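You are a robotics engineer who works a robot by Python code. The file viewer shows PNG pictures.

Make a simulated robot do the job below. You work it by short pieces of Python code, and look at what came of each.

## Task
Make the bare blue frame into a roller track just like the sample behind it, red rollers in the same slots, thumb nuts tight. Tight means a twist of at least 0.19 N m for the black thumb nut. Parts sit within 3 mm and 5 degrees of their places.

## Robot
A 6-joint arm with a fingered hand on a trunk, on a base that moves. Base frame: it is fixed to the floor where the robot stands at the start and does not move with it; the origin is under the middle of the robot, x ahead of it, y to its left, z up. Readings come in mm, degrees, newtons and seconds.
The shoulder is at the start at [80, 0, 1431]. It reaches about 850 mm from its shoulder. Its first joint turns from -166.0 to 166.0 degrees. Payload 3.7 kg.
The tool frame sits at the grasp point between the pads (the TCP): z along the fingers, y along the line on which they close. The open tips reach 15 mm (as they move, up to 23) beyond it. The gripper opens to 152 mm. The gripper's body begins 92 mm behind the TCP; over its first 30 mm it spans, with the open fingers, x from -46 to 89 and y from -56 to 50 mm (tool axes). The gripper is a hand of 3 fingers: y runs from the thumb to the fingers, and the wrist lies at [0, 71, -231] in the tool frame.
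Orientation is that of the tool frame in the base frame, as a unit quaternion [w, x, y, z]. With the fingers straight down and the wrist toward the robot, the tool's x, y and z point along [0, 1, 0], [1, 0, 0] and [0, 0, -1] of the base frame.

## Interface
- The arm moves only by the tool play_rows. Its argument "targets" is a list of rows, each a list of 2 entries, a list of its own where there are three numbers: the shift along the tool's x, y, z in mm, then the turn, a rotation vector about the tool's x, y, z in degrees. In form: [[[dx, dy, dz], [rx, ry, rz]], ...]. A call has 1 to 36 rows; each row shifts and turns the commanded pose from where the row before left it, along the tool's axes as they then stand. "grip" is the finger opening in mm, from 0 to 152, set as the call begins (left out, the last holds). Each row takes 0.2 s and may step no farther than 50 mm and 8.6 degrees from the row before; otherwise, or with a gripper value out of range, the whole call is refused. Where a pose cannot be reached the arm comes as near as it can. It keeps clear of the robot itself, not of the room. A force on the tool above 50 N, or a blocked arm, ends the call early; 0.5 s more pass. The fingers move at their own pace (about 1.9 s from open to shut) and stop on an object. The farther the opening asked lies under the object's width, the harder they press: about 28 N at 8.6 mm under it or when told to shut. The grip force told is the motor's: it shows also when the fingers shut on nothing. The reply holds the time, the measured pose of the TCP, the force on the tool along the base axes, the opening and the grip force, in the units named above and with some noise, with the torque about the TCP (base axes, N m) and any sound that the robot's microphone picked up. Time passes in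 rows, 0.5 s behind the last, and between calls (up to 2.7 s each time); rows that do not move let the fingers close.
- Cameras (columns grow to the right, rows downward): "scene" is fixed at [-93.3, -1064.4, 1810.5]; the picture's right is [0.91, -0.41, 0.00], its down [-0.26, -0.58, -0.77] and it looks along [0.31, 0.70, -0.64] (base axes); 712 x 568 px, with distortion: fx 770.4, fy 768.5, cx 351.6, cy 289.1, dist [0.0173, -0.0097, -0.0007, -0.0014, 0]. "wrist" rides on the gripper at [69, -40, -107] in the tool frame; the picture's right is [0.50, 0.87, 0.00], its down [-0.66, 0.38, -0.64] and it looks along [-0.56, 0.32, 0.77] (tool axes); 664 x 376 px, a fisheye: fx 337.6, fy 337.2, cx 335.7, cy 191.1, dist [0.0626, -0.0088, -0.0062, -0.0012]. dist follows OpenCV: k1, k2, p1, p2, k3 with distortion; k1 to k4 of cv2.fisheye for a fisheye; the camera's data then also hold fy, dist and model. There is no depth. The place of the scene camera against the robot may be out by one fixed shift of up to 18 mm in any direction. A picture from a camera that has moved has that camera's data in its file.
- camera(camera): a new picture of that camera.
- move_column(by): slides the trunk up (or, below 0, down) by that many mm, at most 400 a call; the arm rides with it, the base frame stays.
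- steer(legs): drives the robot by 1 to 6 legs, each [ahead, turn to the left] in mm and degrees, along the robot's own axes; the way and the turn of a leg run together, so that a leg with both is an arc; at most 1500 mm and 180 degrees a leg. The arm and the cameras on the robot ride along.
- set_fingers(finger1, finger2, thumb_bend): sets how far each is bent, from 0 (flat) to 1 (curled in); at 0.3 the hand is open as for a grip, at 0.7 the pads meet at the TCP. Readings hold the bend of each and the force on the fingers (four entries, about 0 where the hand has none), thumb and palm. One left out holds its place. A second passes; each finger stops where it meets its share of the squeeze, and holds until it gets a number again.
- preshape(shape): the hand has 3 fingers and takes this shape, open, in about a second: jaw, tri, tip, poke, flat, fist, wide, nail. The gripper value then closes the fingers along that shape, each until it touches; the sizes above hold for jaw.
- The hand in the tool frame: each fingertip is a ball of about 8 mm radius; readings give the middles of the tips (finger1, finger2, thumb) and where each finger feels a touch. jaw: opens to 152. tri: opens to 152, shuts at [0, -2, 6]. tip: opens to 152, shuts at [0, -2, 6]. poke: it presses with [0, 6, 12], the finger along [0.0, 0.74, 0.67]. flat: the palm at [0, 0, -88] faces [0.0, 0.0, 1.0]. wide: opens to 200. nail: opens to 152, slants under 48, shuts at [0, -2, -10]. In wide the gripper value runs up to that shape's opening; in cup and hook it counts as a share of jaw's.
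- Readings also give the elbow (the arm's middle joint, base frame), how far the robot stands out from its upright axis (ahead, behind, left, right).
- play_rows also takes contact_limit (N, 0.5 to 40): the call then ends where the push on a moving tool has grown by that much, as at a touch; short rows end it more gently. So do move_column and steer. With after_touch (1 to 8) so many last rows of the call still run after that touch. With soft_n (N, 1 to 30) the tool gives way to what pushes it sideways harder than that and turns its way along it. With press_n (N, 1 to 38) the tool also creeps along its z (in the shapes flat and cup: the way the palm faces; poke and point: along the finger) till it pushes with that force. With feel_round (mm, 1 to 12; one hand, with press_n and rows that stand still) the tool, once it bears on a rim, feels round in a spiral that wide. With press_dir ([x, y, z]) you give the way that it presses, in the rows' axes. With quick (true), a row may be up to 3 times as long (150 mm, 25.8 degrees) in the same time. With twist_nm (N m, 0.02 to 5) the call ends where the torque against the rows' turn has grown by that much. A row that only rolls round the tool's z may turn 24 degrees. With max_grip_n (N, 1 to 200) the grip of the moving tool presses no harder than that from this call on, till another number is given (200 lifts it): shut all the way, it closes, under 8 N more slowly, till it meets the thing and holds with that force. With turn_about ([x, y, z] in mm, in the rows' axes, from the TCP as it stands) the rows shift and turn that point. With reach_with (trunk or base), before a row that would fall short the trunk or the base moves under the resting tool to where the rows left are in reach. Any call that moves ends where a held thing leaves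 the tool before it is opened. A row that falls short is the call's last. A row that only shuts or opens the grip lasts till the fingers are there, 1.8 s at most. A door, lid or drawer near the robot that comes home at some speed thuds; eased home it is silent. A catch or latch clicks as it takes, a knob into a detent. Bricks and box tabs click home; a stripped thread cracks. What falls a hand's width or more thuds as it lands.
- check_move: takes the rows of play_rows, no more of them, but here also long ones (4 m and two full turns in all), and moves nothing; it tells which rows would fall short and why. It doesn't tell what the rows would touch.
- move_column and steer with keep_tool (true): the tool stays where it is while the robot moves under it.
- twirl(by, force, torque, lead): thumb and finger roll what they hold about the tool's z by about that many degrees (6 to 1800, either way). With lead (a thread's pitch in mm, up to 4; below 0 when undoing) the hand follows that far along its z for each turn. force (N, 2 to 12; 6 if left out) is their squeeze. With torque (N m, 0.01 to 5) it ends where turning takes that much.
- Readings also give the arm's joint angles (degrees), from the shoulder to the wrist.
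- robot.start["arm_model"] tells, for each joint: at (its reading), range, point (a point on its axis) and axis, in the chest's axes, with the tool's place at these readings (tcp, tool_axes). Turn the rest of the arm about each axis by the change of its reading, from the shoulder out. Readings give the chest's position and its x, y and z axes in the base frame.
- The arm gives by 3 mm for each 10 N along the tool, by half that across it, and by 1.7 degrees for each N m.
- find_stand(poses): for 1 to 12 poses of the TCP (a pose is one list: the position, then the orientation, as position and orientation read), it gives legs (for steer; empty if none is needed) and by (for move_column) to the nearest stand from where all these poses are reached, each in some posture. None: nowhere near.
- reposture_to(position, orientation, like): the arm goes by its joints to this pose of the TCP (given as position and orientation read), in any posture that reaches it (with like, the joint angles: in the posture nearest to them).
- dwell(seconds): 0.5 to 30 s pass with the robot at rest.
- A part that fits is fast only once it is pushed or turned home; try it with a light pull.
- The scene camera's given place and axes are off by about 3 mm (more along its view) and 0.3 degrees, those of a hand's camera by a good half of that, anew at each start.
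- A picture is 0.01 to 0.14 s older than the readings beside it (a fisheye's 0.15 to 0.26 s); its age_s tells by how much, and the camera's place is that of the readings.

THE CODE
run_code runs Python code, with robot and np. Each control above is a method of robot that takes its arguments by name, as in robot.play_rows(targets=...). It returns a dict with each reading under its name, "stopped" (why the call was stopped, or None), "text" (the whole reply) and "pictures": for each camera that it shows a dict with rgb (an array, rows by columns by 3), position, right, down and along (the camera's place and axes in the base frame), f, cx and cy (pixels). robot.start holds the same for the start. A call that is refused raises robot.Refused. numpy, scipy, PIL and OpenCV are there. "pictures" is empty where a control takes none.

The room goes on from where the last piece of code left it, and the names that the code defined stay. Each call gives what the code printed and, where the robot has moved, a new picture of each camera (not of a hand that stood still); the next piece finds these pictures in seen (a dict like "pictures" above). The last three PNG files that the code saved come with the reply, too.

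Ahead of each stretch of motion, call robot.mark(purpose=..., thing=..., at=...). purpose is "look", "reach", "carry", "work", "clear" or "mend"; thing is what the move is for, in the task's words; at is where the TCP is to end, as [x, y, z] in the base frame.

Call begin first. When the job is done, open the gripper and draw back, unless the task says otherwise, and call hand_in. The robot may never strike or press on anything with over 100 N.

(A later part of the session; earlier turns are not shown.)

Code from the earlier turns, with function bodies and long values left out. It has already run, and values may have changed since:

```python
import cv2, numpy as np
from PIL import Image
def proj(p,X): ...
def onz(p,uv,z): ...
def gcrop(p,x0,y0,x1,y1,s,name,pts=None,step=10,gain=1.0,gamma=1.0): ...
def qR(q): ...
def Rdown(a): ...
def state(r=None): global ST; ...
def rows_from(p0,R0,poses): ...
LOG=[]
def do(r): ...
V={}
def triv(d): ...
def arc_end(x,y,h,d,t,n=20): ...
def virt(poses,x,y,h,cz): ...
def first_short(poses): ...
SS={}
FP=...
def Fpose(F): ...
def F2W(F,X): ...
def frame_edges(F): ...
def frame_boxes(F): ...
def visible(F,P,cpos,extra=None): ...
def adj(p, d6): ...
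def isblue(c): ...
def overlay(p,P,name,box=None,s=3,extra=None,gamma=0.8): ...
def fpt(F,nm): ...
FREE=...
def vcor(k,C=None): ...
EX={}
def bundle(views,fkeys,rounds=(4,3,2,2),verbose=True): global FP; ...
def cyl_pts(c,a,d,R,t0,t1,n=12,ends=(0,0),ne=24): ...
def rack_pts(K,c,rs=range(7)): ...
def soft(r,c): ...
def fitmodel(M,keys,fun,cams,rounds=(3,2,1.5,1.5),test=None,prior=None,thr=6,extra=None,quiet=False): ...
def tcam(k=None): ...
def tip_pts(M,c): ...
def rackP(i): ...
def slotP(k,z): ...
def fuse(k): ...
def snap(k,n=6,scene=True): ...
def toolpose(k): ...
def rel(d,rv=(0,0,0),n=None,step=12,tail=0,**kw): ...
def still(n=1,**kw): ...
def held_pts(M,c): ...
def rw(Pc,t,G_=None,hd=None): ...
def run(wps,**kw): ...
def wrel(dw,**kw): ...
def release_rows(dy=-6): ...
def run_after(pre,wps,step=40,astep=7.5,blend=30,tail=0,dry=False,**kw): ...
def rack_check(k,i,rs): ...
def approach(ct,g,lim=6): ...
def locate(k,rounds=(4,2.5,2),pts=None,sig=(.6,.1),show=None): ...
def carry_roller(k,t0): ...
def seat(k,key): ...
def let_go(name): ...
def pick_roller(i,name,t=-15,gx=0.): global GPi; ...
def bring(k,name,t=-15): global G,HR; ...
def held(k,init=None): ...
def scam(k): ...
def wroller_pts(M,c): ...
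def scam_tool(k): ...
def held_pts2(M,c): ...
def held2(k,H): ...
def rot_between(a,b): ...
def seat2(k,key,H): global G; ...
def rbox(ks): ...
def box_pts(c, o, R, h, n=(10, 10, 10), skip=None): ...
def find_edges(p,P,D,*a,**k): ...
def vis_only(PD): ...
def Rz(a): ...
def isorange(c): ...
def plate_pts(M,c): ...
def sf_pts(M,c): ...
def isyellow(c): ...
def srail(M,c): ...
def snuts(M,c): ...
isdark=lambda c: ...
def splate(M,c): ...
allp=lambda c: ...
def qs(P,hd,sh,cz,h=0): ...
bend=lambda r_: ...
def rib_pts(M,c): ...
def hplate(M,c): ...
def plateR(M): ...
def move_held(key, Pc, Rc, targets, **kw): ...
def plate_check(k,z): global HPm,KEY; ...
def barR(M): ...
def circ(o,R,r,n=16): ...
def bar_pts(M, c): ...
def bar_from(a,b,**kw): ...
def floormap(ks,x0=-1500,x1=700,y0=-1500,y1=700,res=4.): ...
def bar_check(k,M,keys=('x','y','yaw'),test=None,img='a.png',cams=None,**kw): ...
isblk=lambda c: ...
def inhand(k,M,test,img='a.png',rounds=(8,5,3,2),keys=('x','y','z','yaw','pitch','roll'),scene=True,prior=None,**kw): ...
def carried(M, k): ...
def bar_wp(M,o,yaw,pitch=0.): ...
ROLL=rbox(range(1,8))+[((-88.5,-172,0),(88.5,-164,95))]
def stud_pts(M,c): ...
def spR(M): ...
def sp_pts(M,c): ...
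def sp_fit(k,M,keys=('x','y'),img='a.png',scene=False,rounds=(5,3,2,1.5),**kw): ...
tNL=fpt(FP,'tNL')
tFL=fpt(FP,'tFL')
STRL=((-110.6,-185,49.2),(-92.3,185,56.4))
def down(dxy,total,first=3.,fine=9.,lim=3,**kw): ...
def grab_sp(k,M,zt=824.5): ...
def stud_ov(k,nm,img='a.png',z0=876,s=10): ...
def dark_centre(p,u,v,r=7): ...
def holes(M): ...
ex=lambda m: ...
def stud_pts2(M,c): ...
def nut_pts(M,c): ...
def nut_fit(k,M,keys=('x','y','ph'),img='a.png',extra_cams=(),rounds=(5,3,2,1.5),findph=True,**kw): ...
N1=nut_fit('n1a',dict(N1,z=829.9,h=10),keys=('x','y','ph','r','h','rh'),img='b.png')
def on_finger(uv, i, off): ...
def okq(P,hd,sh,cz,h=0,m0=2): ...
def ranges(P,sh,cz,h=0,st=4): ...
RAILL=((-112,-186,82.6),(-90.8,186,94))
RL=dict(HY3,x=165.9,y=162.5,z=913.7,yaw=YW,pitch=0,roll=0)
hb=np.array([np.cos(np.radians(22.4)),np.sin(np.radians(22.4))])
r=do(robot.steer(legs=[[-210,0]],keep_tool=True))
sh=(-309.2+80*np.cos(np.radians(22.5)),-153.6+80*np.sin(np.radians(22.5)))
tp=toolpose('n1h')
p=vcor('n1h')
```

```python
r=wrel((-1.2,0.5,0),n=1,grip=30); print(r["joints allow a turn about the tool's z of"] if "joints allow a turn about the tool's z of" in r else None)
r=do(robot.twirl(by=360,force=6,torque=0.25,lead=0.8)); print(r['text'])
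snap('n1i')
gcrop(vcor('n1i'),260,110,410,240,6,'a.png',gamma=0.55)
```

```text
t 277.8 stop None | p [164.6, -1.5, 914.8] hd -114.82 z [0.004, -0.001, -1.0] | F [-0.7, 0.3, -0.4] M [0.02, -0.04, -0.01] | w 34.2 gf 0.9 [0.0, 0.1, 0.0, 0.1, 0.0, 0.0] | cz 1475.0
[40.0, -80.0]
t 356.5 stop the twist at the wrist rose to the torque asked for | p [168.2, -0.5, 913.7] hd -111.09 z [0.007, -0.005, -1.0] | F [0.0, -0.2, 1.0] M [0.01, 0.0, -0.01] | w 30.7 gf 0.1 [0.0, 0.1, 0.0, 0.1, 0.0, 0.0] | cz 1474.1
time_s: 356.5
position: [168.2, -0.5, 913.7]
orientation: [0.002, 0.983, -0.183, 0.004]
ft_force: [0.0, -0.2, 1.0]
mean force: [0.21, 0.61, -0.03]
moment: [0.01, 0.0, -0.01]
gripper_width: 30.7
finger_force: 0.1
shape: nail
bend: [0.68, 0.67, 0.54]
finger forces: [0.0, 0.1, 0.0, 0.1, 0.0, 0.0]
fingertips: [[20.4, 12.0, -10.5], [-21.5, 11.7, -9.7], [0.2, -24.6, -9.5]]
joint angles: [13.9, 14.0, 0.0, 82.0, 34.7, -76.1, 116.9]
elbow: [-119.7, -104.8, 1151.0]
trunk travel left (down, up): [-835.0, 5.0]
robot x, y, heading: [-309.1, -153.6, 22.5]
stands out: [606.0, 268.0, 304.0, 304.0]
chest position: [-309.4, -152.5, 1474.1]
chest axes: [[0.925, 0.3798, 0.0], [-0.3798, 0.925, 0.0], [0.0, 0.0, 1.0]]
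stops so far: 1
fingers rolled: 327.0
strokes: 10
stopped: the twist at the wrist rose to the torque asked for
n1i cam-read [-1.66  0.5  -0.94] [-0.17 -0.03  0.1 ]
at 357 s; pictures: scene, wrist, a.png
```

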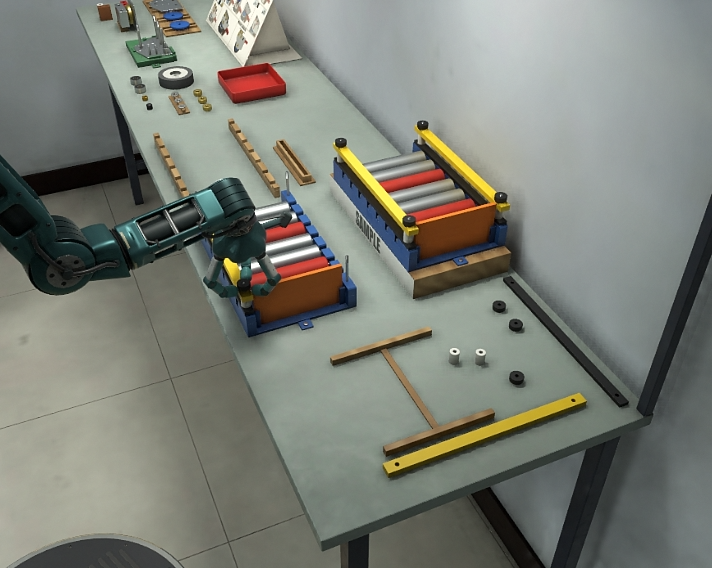

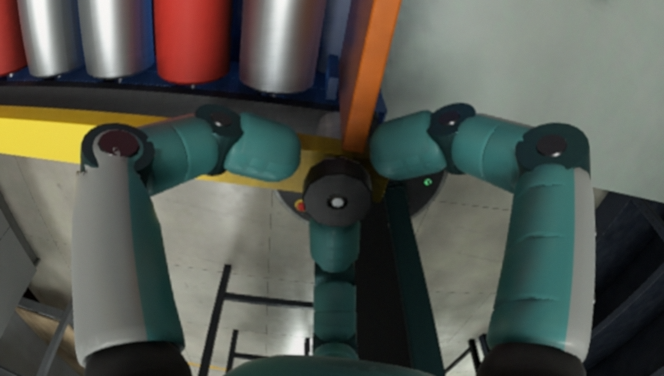

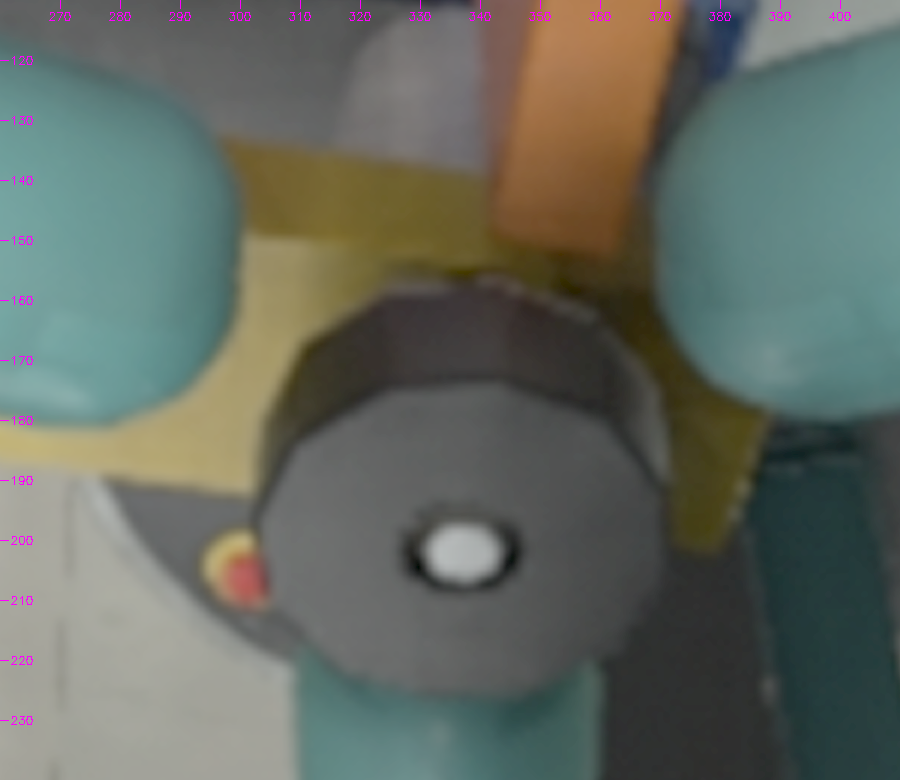

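```python
EX['n1i']=ROLL+[STRL,RAILL]; locate('n1i',sig=(1.5,.15)); tp=toolpose('n1i'); print(tp[0])
p=vcor('n1i'); 
def bright_centre(p,u,v,r=9):
    g=p['rgb'].astype(float).sum(2); u0,v0=int(round(u)),int(round(v)); a=g[v0-r:v0+r+1,u0-r:u0+r+1]
    bg=np.median(g[v0-14:v0+15,u0-14:u0+15]); w=np.clip((a-bg)/(a.max()-bg)-0.35,0,0.3); yy,xx=np.mgrid[v0-r:v0+r+1,u0-r:u0+r+1]
    return np.array([(w*xx).sum()/w.sum(),(w*yy).sum()/w.sum()])
for k,uv in (('n1h',(332.6,192)),('n1i',(337.3,202))):
    p=vcor(k); b=bright_centre(p,*uv); X=onz(p,[b],929.05)[0]
    M=nut_fit(k,dict(N1,x=X[0],y=X[1],z=929,r=12.73,h=10,rh=3.4,tx=0,ty=0),keys=('x','y','z','ph','tx','ty'),prior={'x':.1,'y':.3,'tx':3,'ty':3},img=k+'.png'); print(k,b,X)
q=scam('n1i'); a=gcrop(q,218,257,268,307,12,None,gamma=0.6); b=gcrop(scam('n1h'),218,257,268,307,12,None,gamma=0.6); Image.fromarray(np.hstack([b,a])).save('c.png')
```

```text
n1i edges 22 med 0.11 view [ 0.55 -0.33  0.35  0.    0.02  0.06]
[167.49  -0.85 912.76]
 n 52 med 0.31;
{'x': (162.46, 0.09), 'y': (-2.27, 0.06), 'z': (929.08, 0.14), 'ph': (24.96, 1.66), 'tx': (0.13, 0.47), 'ty': (-0.27, 0.6)}
in tool [ -2.25   0.21 -14.76]
n1h [332.42 192.  ] [163.31  -2.51 929.05]
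 n 42 med 0.20;
{'x': (162.83, 0.09), 'y': (-2.17, 0.06), 'z': (928.96, 0.15), 'ph': (-1.02, 1.66), 'tx': (0.62, 0.51), 'ty': (-0.41, 0.66)}
in tool [ -3.72   3.   -16.22]
n1i [336.96 201.96] [162.97  -2.41 929.05]
at 357 s; pictures: n1h.png, n1i.png, c.png
```

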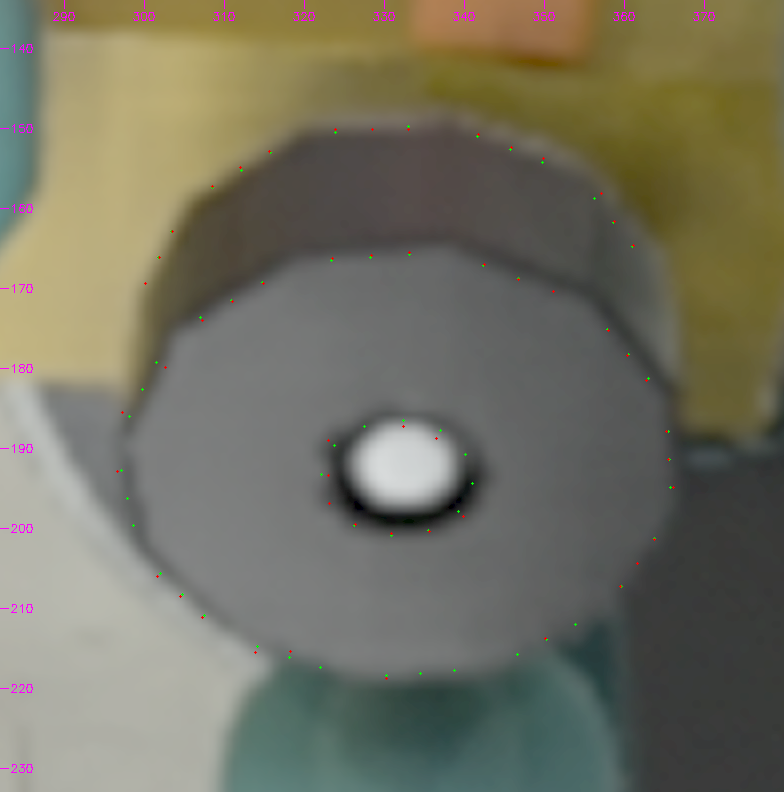

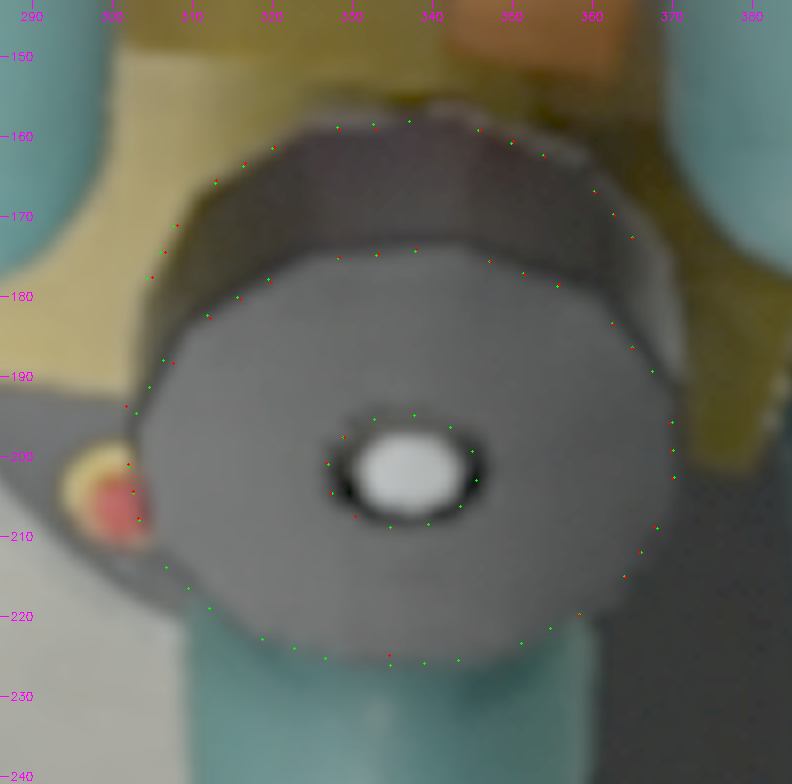

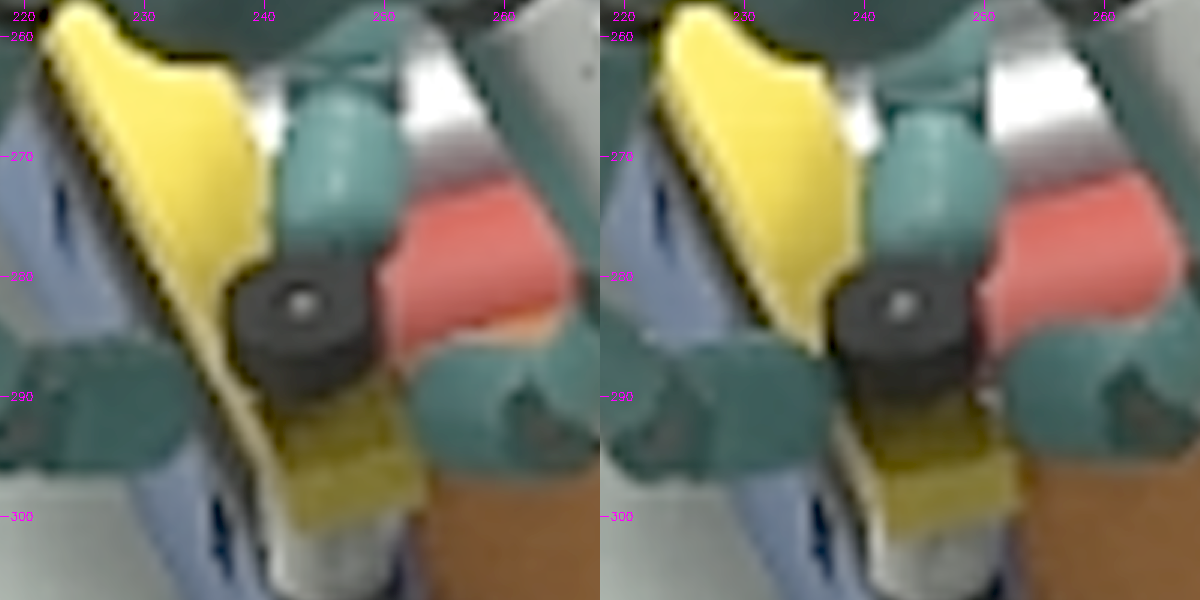

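```python
ks=['hb1','s1c','s2c','s2d','y1c','y1d','n1c','n1d','n1e','n1f','n1h','n1i']
A=np.mean([SS[k]['rgb'].astype(float) for k in ks],0)
q=scam('n1i'); qa=dict(q,rgb=A.round().astype(np.uint8))
t=[gcrop(qa,u-16,v-14,u+16,v+30,10,None,gamma=0.65) for u,v in ((409,221),(501,198),(340,143),(422,125))]
Image.fromarray(np.hstack(t)).save('a.png')
# wrist views that saw the sample
print([k for k in V if V[k]['model']=='fisheye' and 20<proj(vcor(k),[FREE['snut']])[0][0]<644 and 10<proj(vcor(k),[FREE['snut']])[0][1]<366])
```

```text
['st2', 'st', 'in1', 'pb1', 'pb1n', 'lb1', 's1a', 's2a', 's2b', 'n1e', 'n1f', 'n1g', 'n1h', 'n1i']
at 357 s; pictures: a.png
```

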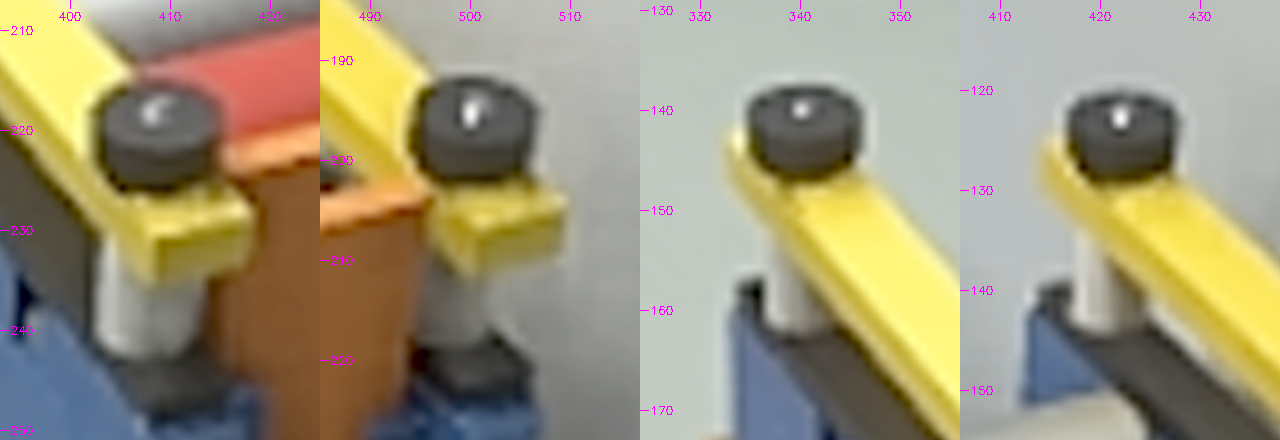

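```python
def hd_now(): R=state()[1]; return (np.degrees(np.arctan2(R[1,0],R[0,0]))-90)%360
def roll_rows(a,maxstep=23.5):
    n=int(np.ceil(abs(a)/maxstep)); return [[[0,0,0],[0,0,a/n]]]*n
def tip_offset(k,nm,ztip=929.05):
    # stud tip seen in the wrist picture, in the tool's frame at the known height
    p=vcor(k); t=fpt(FP,'t'+nm); u=proj(p,[t])[0]; g=p['rgb'].astype(float).sum(2); g=cv2.GaussianBlur(g,(0,0),2.5)
    u0,v0=int(u[0]),int(u[1]); a=g[v0-12:v0+13,u0-12:u0+13]; j,i=np.unravel_index(a.argmax(),a.shape)
    b=bright_centre(p,u0-12+i,v0-12+j); X=onz(p,[b],ztip)[0]; tp=toolpose(k)[0]; print(k,'tip px',b.round(1),'stud-tool',(X-tp).round(2),'tool',tp.round(2)); return X-tp
tp=toolpose('n1i'); Rt=state()[1]
d=np.array([163.4,-2.5,915.0])-tp[0]; print(d)
h0=hd_now(); Rw=Rdown(h0+8)
rows=rows_from(tp[0],Rt,[(tp[0]+d,Rw)])+roll_rows(-(318-h0-8))+[[[0,0,0],[0,0,0]]]
print(robot.check_move(targets=rows+roll_rows(110))['text'])
r=do(robot.play_rows(targets=rows,grip=36)); print(r['joint angles'])
snap('n1j'); EX['n1j']=ROLL+[STRL,RAILL]; locate('n1j',sig=(1.5,.15)); tip_offset('n1j','NL')
```

```text
[-4.09 -1.65  2.24]
every row is in reach
fingertips at the last pose, as now bent (base frame): [[162.0, -26.0, 926.0], [143.0, 11.0, 926.0], [185.0, 9.0, 926.0]]
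t 357.9 stop None | p [164.6, -2.7, 915.2] hd -41.84 z [-0.002, 0.004, -1.0] | F [-0.6, -0.4, 0.4] M [-0.01, 0.03, -0.01] | w 34.6 gf 0.1 [0.1, 0.0, 0.1, 0.0, 0.0, 0.0] | cz 1474.1
[13.5, 29.3, 0.0, 57.8, 32.6, -111.6, 56.3]
n1j cam-read [-1.81  1.45 -0.12] [-0.08 -0.07  0.18]
n1j edges 1 med 0.13 view [-0.42 -0.26  0.44  0.   -0.02 -0.01]
n1j tip px [332.6 185.3] stud-tool [-0.19  1.67 14.42] tool [163.2   -1.96 914.63]
at 358 s; pictures: scene, wrist
```

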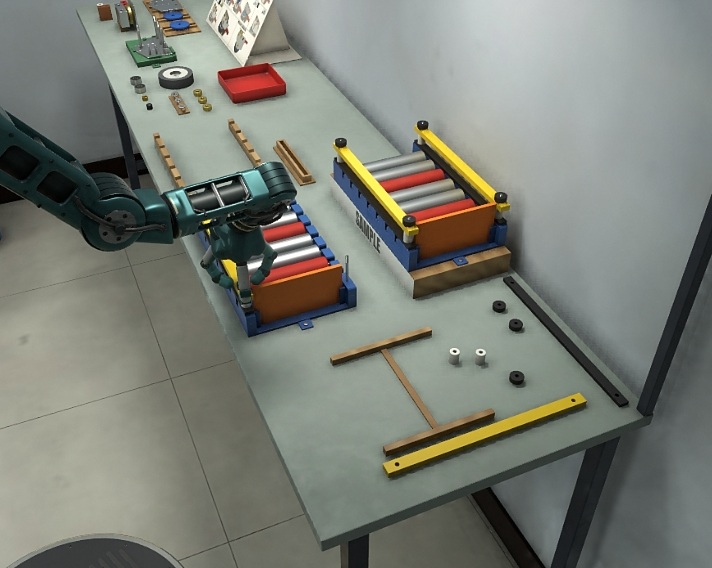

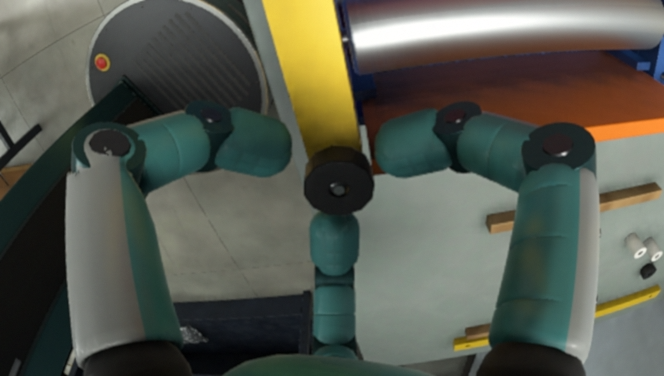

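```python
Z=[[[0,0,0],[0,0,0]]]
r=still(1,grip=0,max_grip_n=7)
r=do(robot.play_rows(targets=roll_rows(110,19),twist_nm=0.2)); print(r['fingertips'],r['touch'],r['joint angles'])
snap('n1k',scene=False)
gcrop(vcor('n1k'),260,110,410,240,6,'a.png',gamma=0.55)
```

```text
t 359.3 stop None | p [163.9, -2.6, 914.0] hd -42.20 z [-0.002, 0.004, -1.0] | F [0.8, -0.7, -0.2] M [-0.01, 0.0, -0.01] | w 22.1 gf 5.2 [4.4, 3.4, 0.0, 0.0, 2.3, 0.0] | cz 1474.6
t 361.1 stop None | p [163.8, -2.2, 914.4] hd -152.10 z [0.003, 0.005, -1.0] | F [-0.2, -0.3, 0.9] M [0.0, 0.04, -0.02] | w 21.2 gf 4.9 [4.7, 5.0, 0.0, 0.0, 3.8, 0.0] | cz 1474.6
[[16.2, 9.1, -10.0], [-15.0, 8.9, -10.2], [0.1, -19.1, -11.3]] [[9.9, 5.6, -10.4], [-9.4, 4.7, -10.0], [-0.9, -12.4, -11.3]] [8.1, 8.1, 0.0, 90.5, 10.2, -59.5, 164.3]
n1k cam-read [-0.82  0.74  1.41] [-0.09  0.05  0.04]
at 361 s; pictures: scene, wrist, a.png
```

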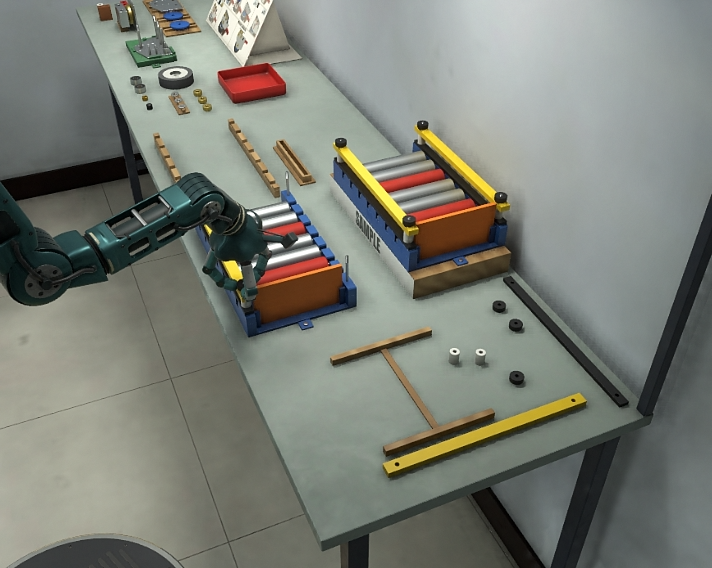

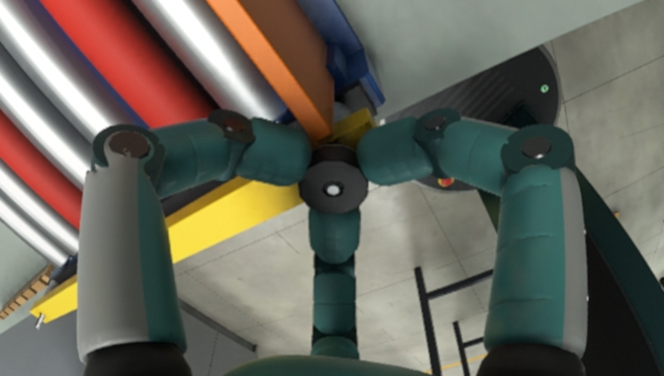

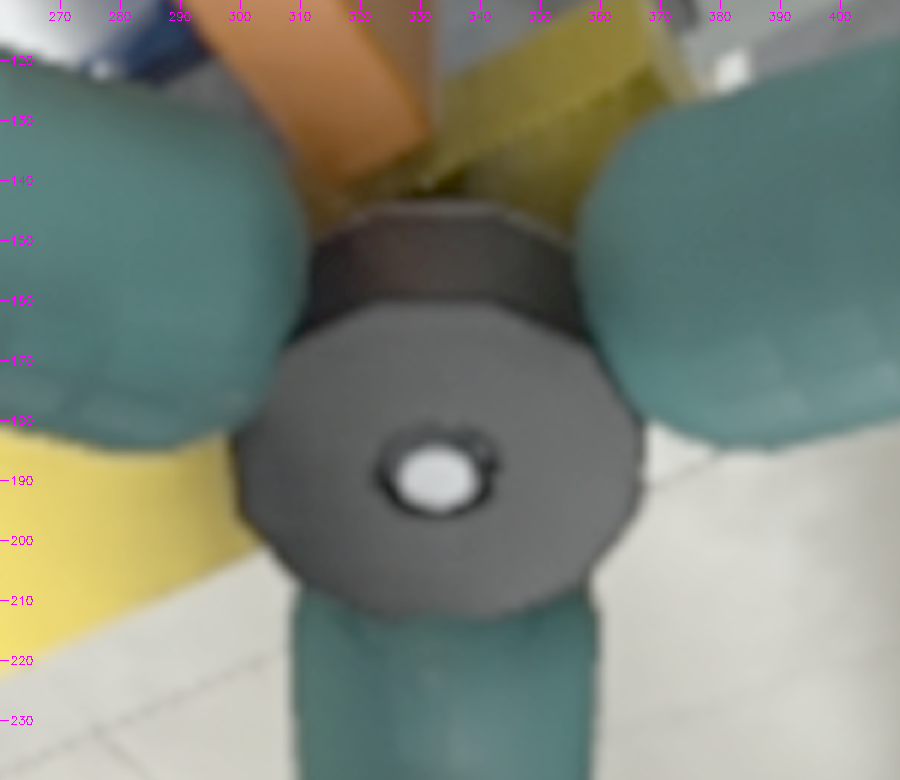

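```python
def stroke(hi,lo,gn=8,tw=0.18,op=33,pre=1):
    a=((hi-hd_now()+180)%360)-180
    r=robot.play_rows(targets=Z+roll_rows(-a),grip=op); state(r); LOG.append({k:v for k,v in r.items() if k!='pictures'})
    assert r['stopped'] is None,r['stopped']
    p0=r['position']; a=(hd_now()-lo)%360
    r=robot.play_rows(targets=Z*pre+roll_rows(a,19),grip=0,max_grip_n=gn,twist_nm=tw); state(r); LOG.append({k:v for k,v in r.items() if k!='pictures'})
    print('t',r['time_s'],p0,'->',r['position'],'hd %.1f'%hd_now(),'F',r['ft_force'],'M',r['moment'],'w',r['gripper_width'],r['finger forces'][:2]+r['finger forces'][4:5],r['stopped'])
    return r
for i in range(4):
    r=stroke(318,208,pre=2)
    if r['stopped'] or abs(r['moment'][2])>0.09: break
snap('n1l',scene=False)
gcrop(vcor('n1l'),260,110,410,240,6,'a.png',gamma=0.55)
```

```text
t 366.4 [163.4, -2.7, 914.2] -> [164.5, -1.3, 915.1] hd 207.9 F [-0.4, 1.4, -0.2] M [0.0, 0.02, 0.01] w 21.6 [5.5, 6.0, 4.5] None
t 371.4 [163.1, -2.4, 914.8] -> [164.6, -1.8, 915.8] hd 207.7 F [-0.3, 0.5, 0.1] M [-0.03, -0.02, 0.05] w 20.3 [5.4, 5.9, 5.0] None
t 376.8 [162.9, -2.4, 915.6] -> [164.7, -1.6, 915.1] hd 207.7 F [1.1, -1.7, 0.1] M [0.0, 0.02, 0.04] w 21.3 [7.0, 6.0, 3.6] None
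t 382.7 [163.0, -2.9, 915.3] -> [164.7, -1.3, 914.7] hd 207.8 F [-0.8, 1.3, 0.8] M [0.02, 0.04, 0.01] w 20.4 [6.4, 6.6, 4.9] None
n1l cam-read [-0.67  0.95  1.09] [-0.04 -0.08  0.04]
at 383 s; pictures: scene, wrist, a.png
```

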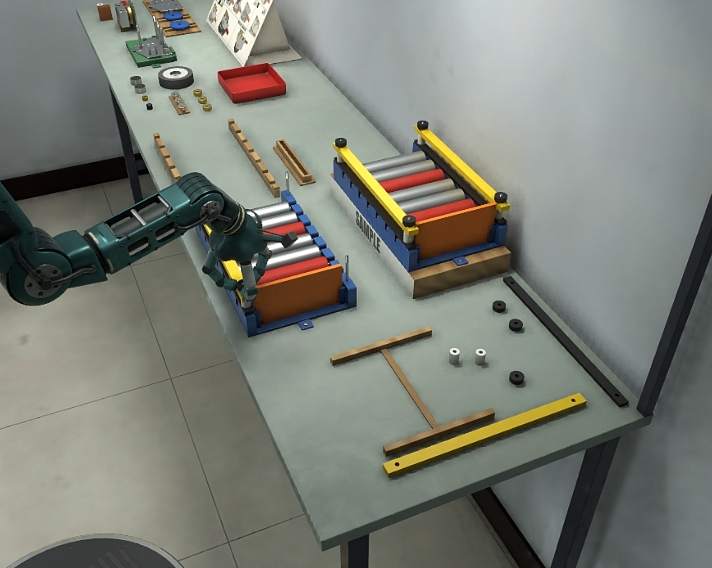

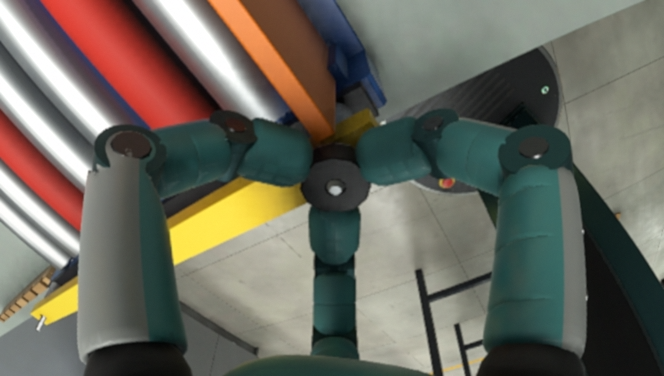

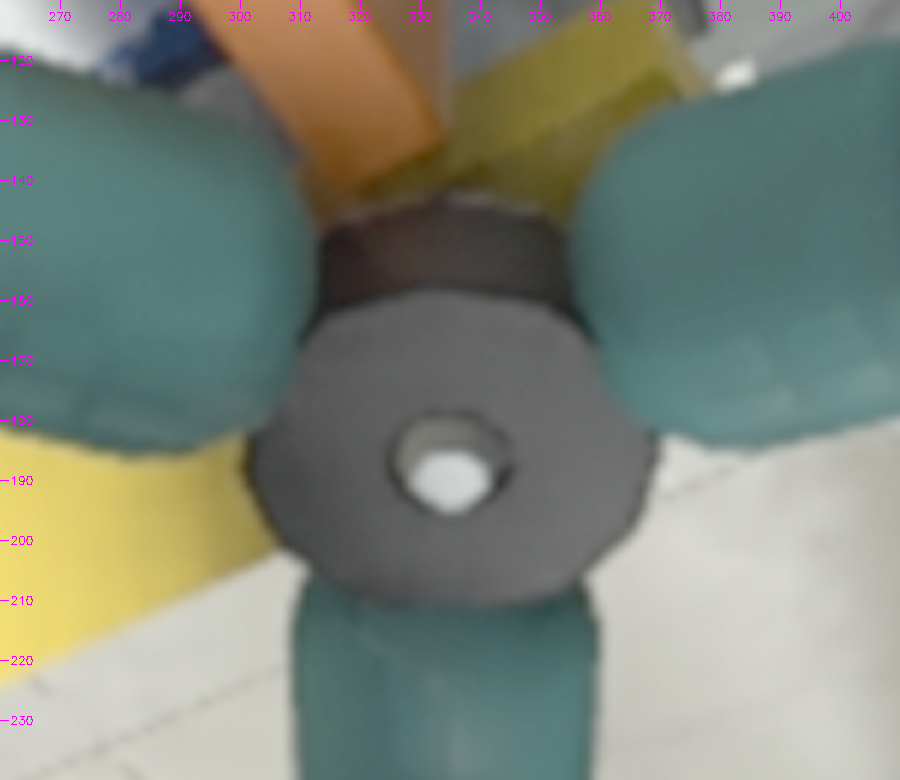

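```python
for i in range(4):
    r=stroke(318,208,pre=2)
    if r['stopped'] or abs(r['moment'][2])>0.09: break
snap('n1m',scene=False)
gcrop(vcor('n1m'),260,110,410,240,6,'a.png',gamma=0.55)
```

```text
t 389.5 [162.6, -0.9, 915.8] -> [164.5, -2.6, 915.9] hd 207.8 F [1.6, -1.4, -0.4] M [-0.03, 0.0, 0.04] w 21.5 [4.2, 3.1, 3.2] None
t 394.6 [162.3, -3.4, 916.8] -> [164.5, -1.4, 915.6] hd 207.6 F [1.0, 2.6, 0.7] M [-0.02, 0.04, 0.02] w 22.2 [5.6, 5.6, 4.8] None
t 400.0 [164.7, -2.0, 916.1] -> [164.9, -2.0, 916.0] hd 207.6 F [1.4, 2.4, -0.7] M [-0.01, -0.02, 0.02] w 21.6 [5.1, 4.9, 5.6] None
t 405.2 [162.8, -3.4, 916.1] -> [166.0, -2.5, 916.8] hd 207.8 F [2.4, -1.7, -0.1] M [0.01, 0.02, 0.03] w 21.8 [7.0, 5.2, 4.5] None
n1m cam-read [-2.02  0.54 -0.36] [-0.01 -0.07  0.09]
at 405 s; pictures: scene, wrist, a.png
```

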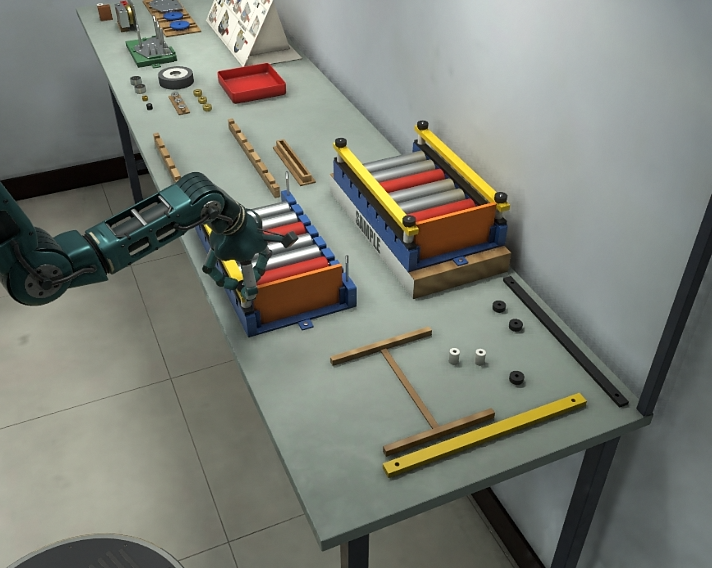

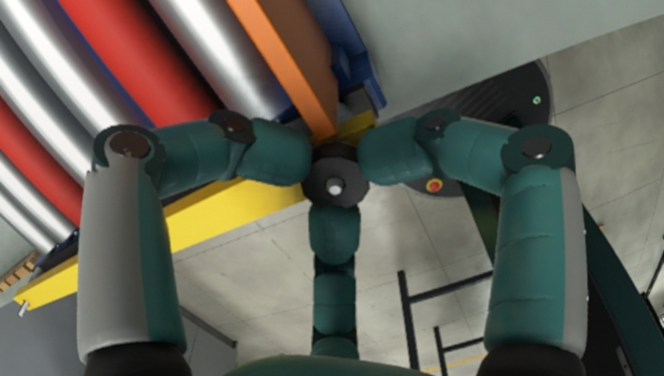

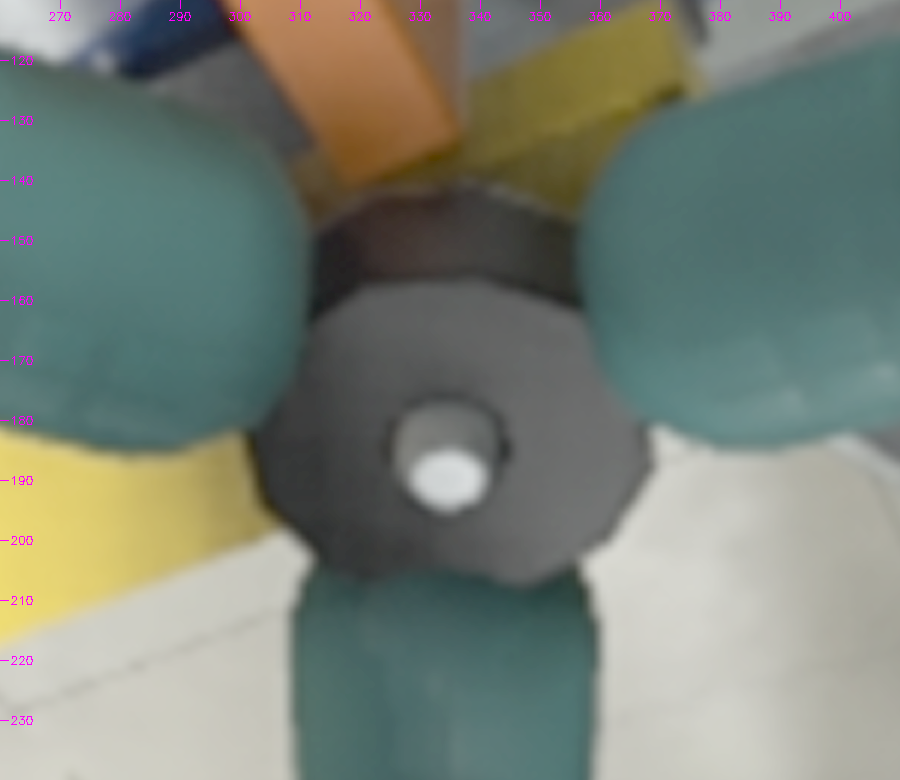

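```python
for l in LOG[-20:]:
    print(l['time_s'],l['position'],qR(l['orientation'])[:,2].round(3).tolist(),l['joint angles'],l.get('robot x, y, heading'),l['chest position'][2])
```

```text
356.5 [168.2, -0.5, 913.7] [0.007, -0.005, -1.0] [13.9, 14.0, 0.0, 82.0, 34.7, -76.1, 116.9] [-309.1, -153.6, 22.5] 1474.1
357.9 [164.6, -2.7, 915.2] [-0.002, 0.004, -1.0] [13.5, 29.3, 0.0, 57.8, 32.6, -111.6, 56.3] [-309.1, -153.6, 22.5] 1474.1
359.3 [163.9, -2.6, 914.0] [-0.002, 0.004, -1.0] [13.5, 29.4, 0.0, 57.7, 32.6, -111.4, 56.5] [-309.1, -153.6, 22.5] 1474.6
361.1 [163.8, -2.2, 914.4] [0.003, 0.005, -1.0] [8.1, 8.1, 0.0, 90.5, 10.2, -59.5, 164.3] [-309.1, -153.6, 22.5] 1474.6
363.6 [163.4, -2.7, 914.2] [-0.001, -0.003, -1.0] [13.4, 29.2, 0.0, 58.2, 32.3, -111.6, 56.6] [-309.1, -153.6, 22.5] 1474.6
366.4 [164.5, -1.3, 915.1] [0.004, 0.002, -1.0] [8.0, 8.1, 0.0, 90.4, 10.2, -59.4, 164.3] [-309.1, -153.6, 22.5] 1474.6
368.9 [163.1, -2.4, 914.8] [0.001, 0.007, -1.0] [13.5, 29.1, 0.0, 58.3, 32.6, -111.7, 56.3] [-309.1, -153.6, 22.5] 1474.6
371.4 [164.6, -1.8, 915.8] [0.007, 0.003, -1.0] [8.1, 8.0, 0.0, 90.6, 10.0, -59.2, 164.5] [-309.1, -153.6, 22.5] 1474.6
374.0 [162.9, -2.4, 915.6] [0.001, 0.003, -1.0] [13.3, 29.3, 0.0, 58.0, 32.4, -111.7, 56.3] [-309.1, -153.6, 22.5] 1474.6
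376.8 [164.7, -1.6, 915.1] [0.003, 0.005, -1.0] [8.1, 8.1, 0.0, 90.4, 10.3, -59.4, 164.4] [-309.1, -153.6, 22.5] 1474.4
379.3 [163.0, -2.9, 915.3] [0.0, 0.0, -1.0] [13.3, 29.4, 0.0, 57.6, 32.2, -111.7, 56.0] [-309.1, -153.6, 22.5] 1474.6
382.7 [164.7, -1.3, 914.7] [0.009, -0.001, -1.0] [8.0, 8.0, 0.0, 90.5, 9.9, -59.3, 164.4] [-309.1, -153.6, 22.5] 1474.6
386.0 [162.6, -0.9, 915.8] [0.003, -0.001, -1.0] [13.3, 29.3, 0.0, 58.0, 32.4, -111.6, 56.5] [-309.1, -153.6, 22.5] 1474.6
389.5 [164.5, -2.6, 915.9] [-0.0, -0.004, -1.0] [8.0, 8.2, 0.0, 90.5, 9.9, -59.9, 164.5] [-309.1, -153.6, 22.5] 1473.1
392.2 [162.3, -3.4, 916.8] [0.002, 0.001, -1.0] [13.5, 29.1, 0.0, 58.3, 32.5, -111.8, 56.4] [-309.1, -153.6, 22.5] 1474.6
394.6 [164.5, -1.4, 915.6] [0.005, 0.004, -1.0] [8.1, 8.1, 0.0, 90.5, 10.1, -59.4, 164.6] [-309.1, -153.6, 22.5] 1474.4
397.1 [164.7, -2.0, 916.1] [0.0, 0.004, -1.0] [13.4, 29.0, 0.0, 58.6, 32.6, -111.8, 56.5] [-309.1, -153.6, 22.5] 1474.0
400.0 [164.9, -2.0, 916.0] [0.0, -0.0, -1.0] [8.1, 8.2, 0.0, 90.6, 10.1, -59.9, 164.5] [-309.1, -153.6, 22.5] 1474.0
402.7 [162.8, -3.4, 916.1] [0.0, 0.0, -1.0] [13.3, 29.3, 0.0, 58.0, 32.3, -111.8, 56.4] [-309.1, -153.6, 22.5] 1474.7
405.2 [166.0, -2.5, 916.8] [0.005, 0.004, -1.0] [8.0, 8.0, 0.0, 90.7, 10.1, -59.5, 164.6] [-309.1, -153.6, 22.5] 1473.9
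at 405 s; pictures: none, as the robot has not moved
```

```python
for k in ('n1k','n1l','n1m'):
    p_,R_=toolpose(k); print(k,p_,(np.degrees(np.arctan2(R_[1,0],R_[0,0]))-90)%360,R_[:,2],proj(vcor(k),[tFL,(-1156,338,0)]).round(0).tolist())
r=robot.camera(camera='wrist'); print(r['text'][:600])
a=[gcrop(V[k],0,0,664,376,1,None,step=100) for k in ('n1k','n1l','n1m')]+[gcrop(r['pictures']['wrist'],0,0,664,376,1,None,step=100)]
Image.fromarray(np.vstack([np.hstack(a[:2]),np.hstack(a[2:])])).save('a.png')
```

```text
n1k [163.39  -1.83 915.1 ] 207.87787133834448 [ 0.  0. -1.] [[38.0, 328.0], [417.0, 269.0]]
n1l [164.37  -0.82 915.24] 207.81414955512935 [ 0.01 -0.   -1.  ] [[39.0, 329.0], [417.0, 271.0]]
n1m [164.99  -2.23 916.62] 207.7909425419113 [ 0.  0. -1.] [[40.0, 327.0], [418.0, 269.0]]
taken
at 405 s; pictures: a.png
```

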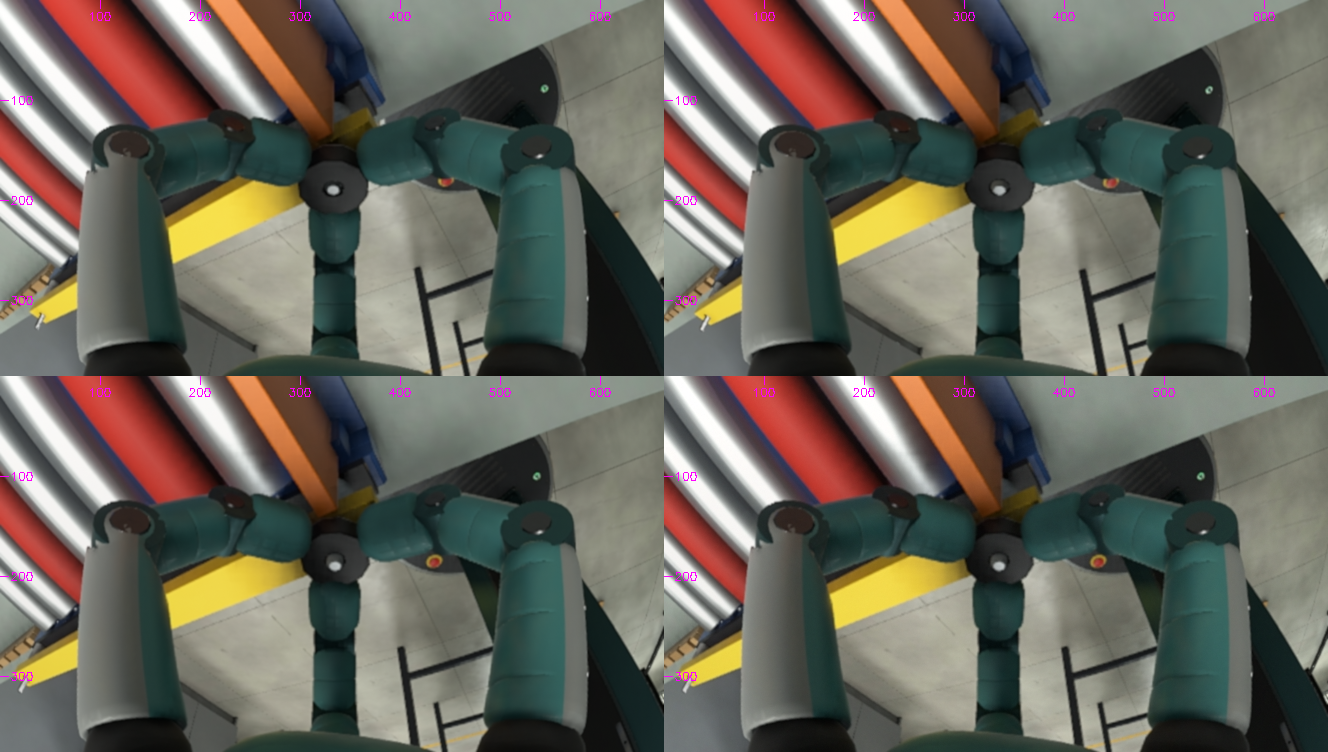

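```python
def stroke(hi,lo,gn=8,tw=0.18,op=33,pre=2,d=(0,0,0),step=19):
    a=((hi-hd_now()+180)%360)-180
    r=robot.play_rows(targets=Z+([[(state()[1].T@np.array(d,float)).tolist(),[0,0,-8]]]+roll_rows(-a+8) if np.any(d) else roll_rows(-a)),grip=op); state(r); LOG.append({k:v for k,v in r.items() if k!='pictures'})
    assert r['stopped'] is None,r['stopped']
    p0=r['position']; a=(hd_now()-lo)%360
    r=robot.play_rows(targets=Z*pre+roll_rows(a,step),grip=0,max_grip_n=gn,twist_nm=tw); state(r); LOG.append({k:v for k,v in r.items() if k!='pictures'})
    print('t',r['time_s'],p0,'->',r['position'],'hd %.1f'%hd_now(),'F',r['ft_force'],'M',r['moment'],'w',r['gripper_width'],r['finger forces'][:2]+r['finger forces'][4:5],r['stopped'])
    return r
for i in range(3):
    r=stroke(318,208,d=(0,0,-2.2) if i==0 else (0,0,0))
    if r['stopped'] or abs(r['moment'][2])>0.09: break
snap('n1n',scene=False)
gcrop(vcor('n1n'),260,110,410,240,6,'a.png',gamma=0.55)
```

```text
t 410.2 [163.6, 1.8, 914.2] -> [163.2, -1.3, 913.4] hd 295.9 F [-3.2, -1.5, 1.0] M [0.01, -0.03, -0.01] w 20.8 [6.9, 8.0, 3.5] stopped in row 5: the torque grew by the amount asked; the commanded pose is now the measured one
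n1n cam-read [-0.5   0.64 -0.19] [-0.11 -0.08 -0.03]
at 410 s; pictures: scene, wrist, a.png
```

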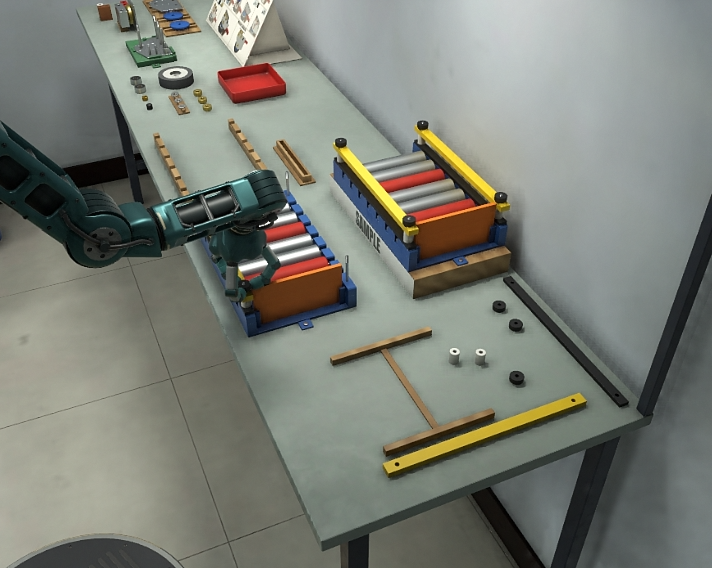

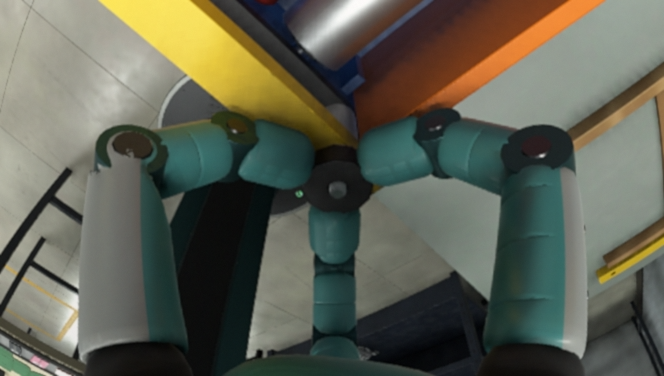

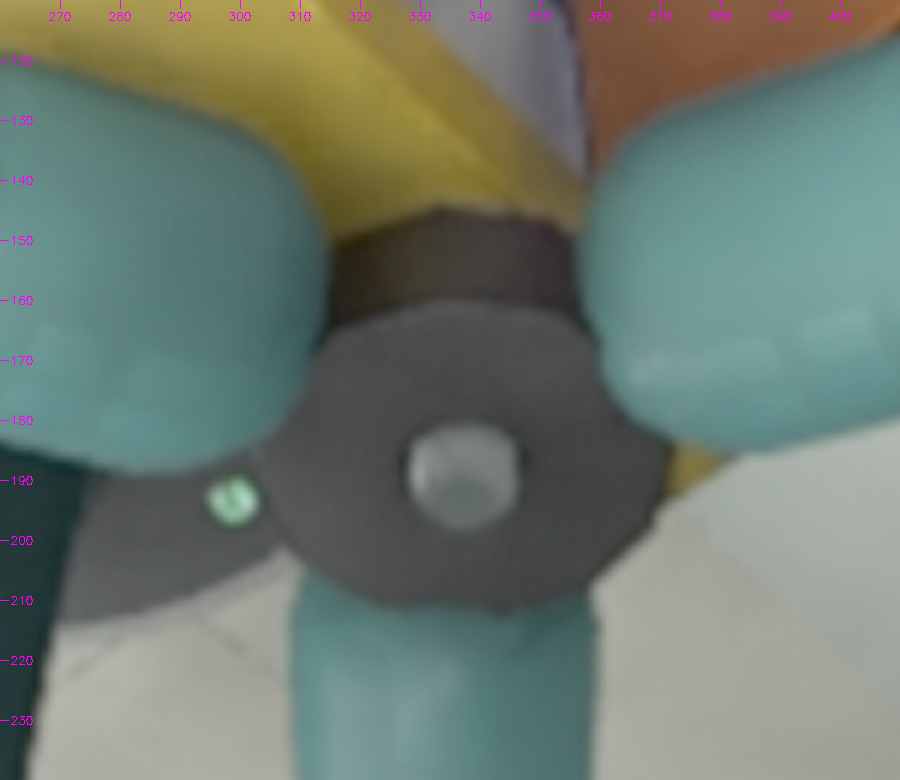

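```python
Rt=state()[1]
rows=[[(Rt.T@np.array([-0.3,-0.8,0.5])).tolist(),[0,0,0]]]+Z+[[[0,0,0],[0,0,3.]]]*24
r=do(robot.play_rows(targets=rows,grip=0,max_grip_n=14,twist_nm=0.27)); print(r['fingertips'],r['touch'])
```

```text
t 415.9 stop None | p [165.4, -1.0, 913.1] hd -136.16 z [0.006, -0.001, -1.0] | F [3.0, 1.1, -0.3] M [0.02, 0.06, 0.04] | w 19.0 gf 14.1 [12.7, 9.7, 0.0, 0.1, 11.1, 0.0] | cz 1475.2
[[16.2, 9.4, -10.7], [-15.4, 9.0, -9.6], [0.2, -16.8, -11.3]] [[10.8, 6.8, -10.1], [-9.9, 6.8, -9.2], [1.7, -11.5, -9.1]]
at 416 s; pictures: scene, wrist
```

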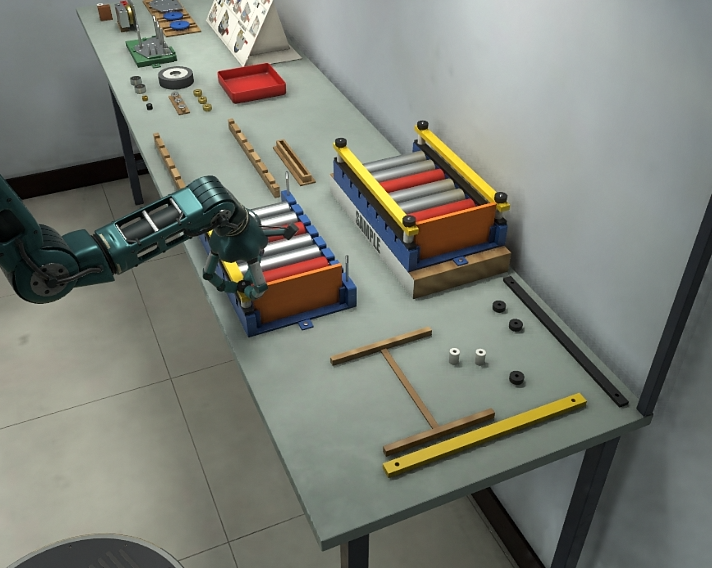

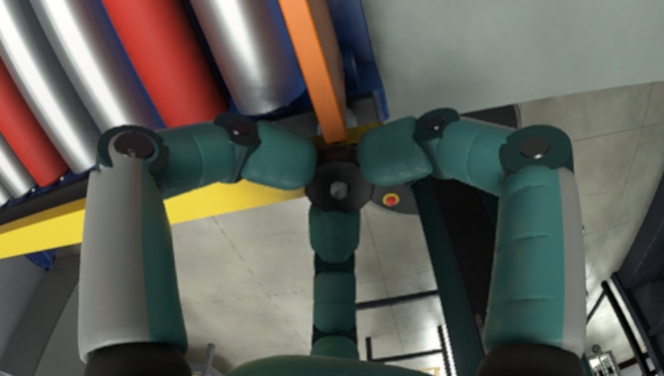

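```python
snap('n1o'); EX['n1o']=ROLL+[STRL,RAILL]; locate('n1o',sig=(1.5,.15)); tp=toolpose('n1o'); print(tp[0])
p=vcor('n1o')
P=np.vstack([circ(np.r_[tNL[:2],929.05],np.eye(3),2.2)[0],circ(np.r_[tNL[:2],925.3],np.eye(3),3.4)[0],circ(np.r_[tNL[:2],925.3],np.eye(3),12.6,36)[0],circ(np.r_[tNL[:2],915.3],np.eye(3),12.6,36)[0],F2W(FP,[(-88.2+i,-167.9+s*3.7,94.9) for i in range(0,60,3) for s in (-1,1)]),vis_only(bar_pts(dict(RL,z=913.2),p['position']))])
overlay(p,P,'a.png',(270,90,400,230),7,gamma=0.5)
q=scam('n1o'); gcrop(q,218,257,268,307,14,'b.png',gamma=0.6)
```

```text
n1o cam-read [0.35 1.18 0.1 ] [-0.12 -0.17 -0.  ]
n1o edges 23 med 0.13 view [ 0.89  1.13  1.25 -0.05  0.1  -0.09]
[163.58  -0.97 912.97]
at 416 s; pictures: a.png, b.png
```

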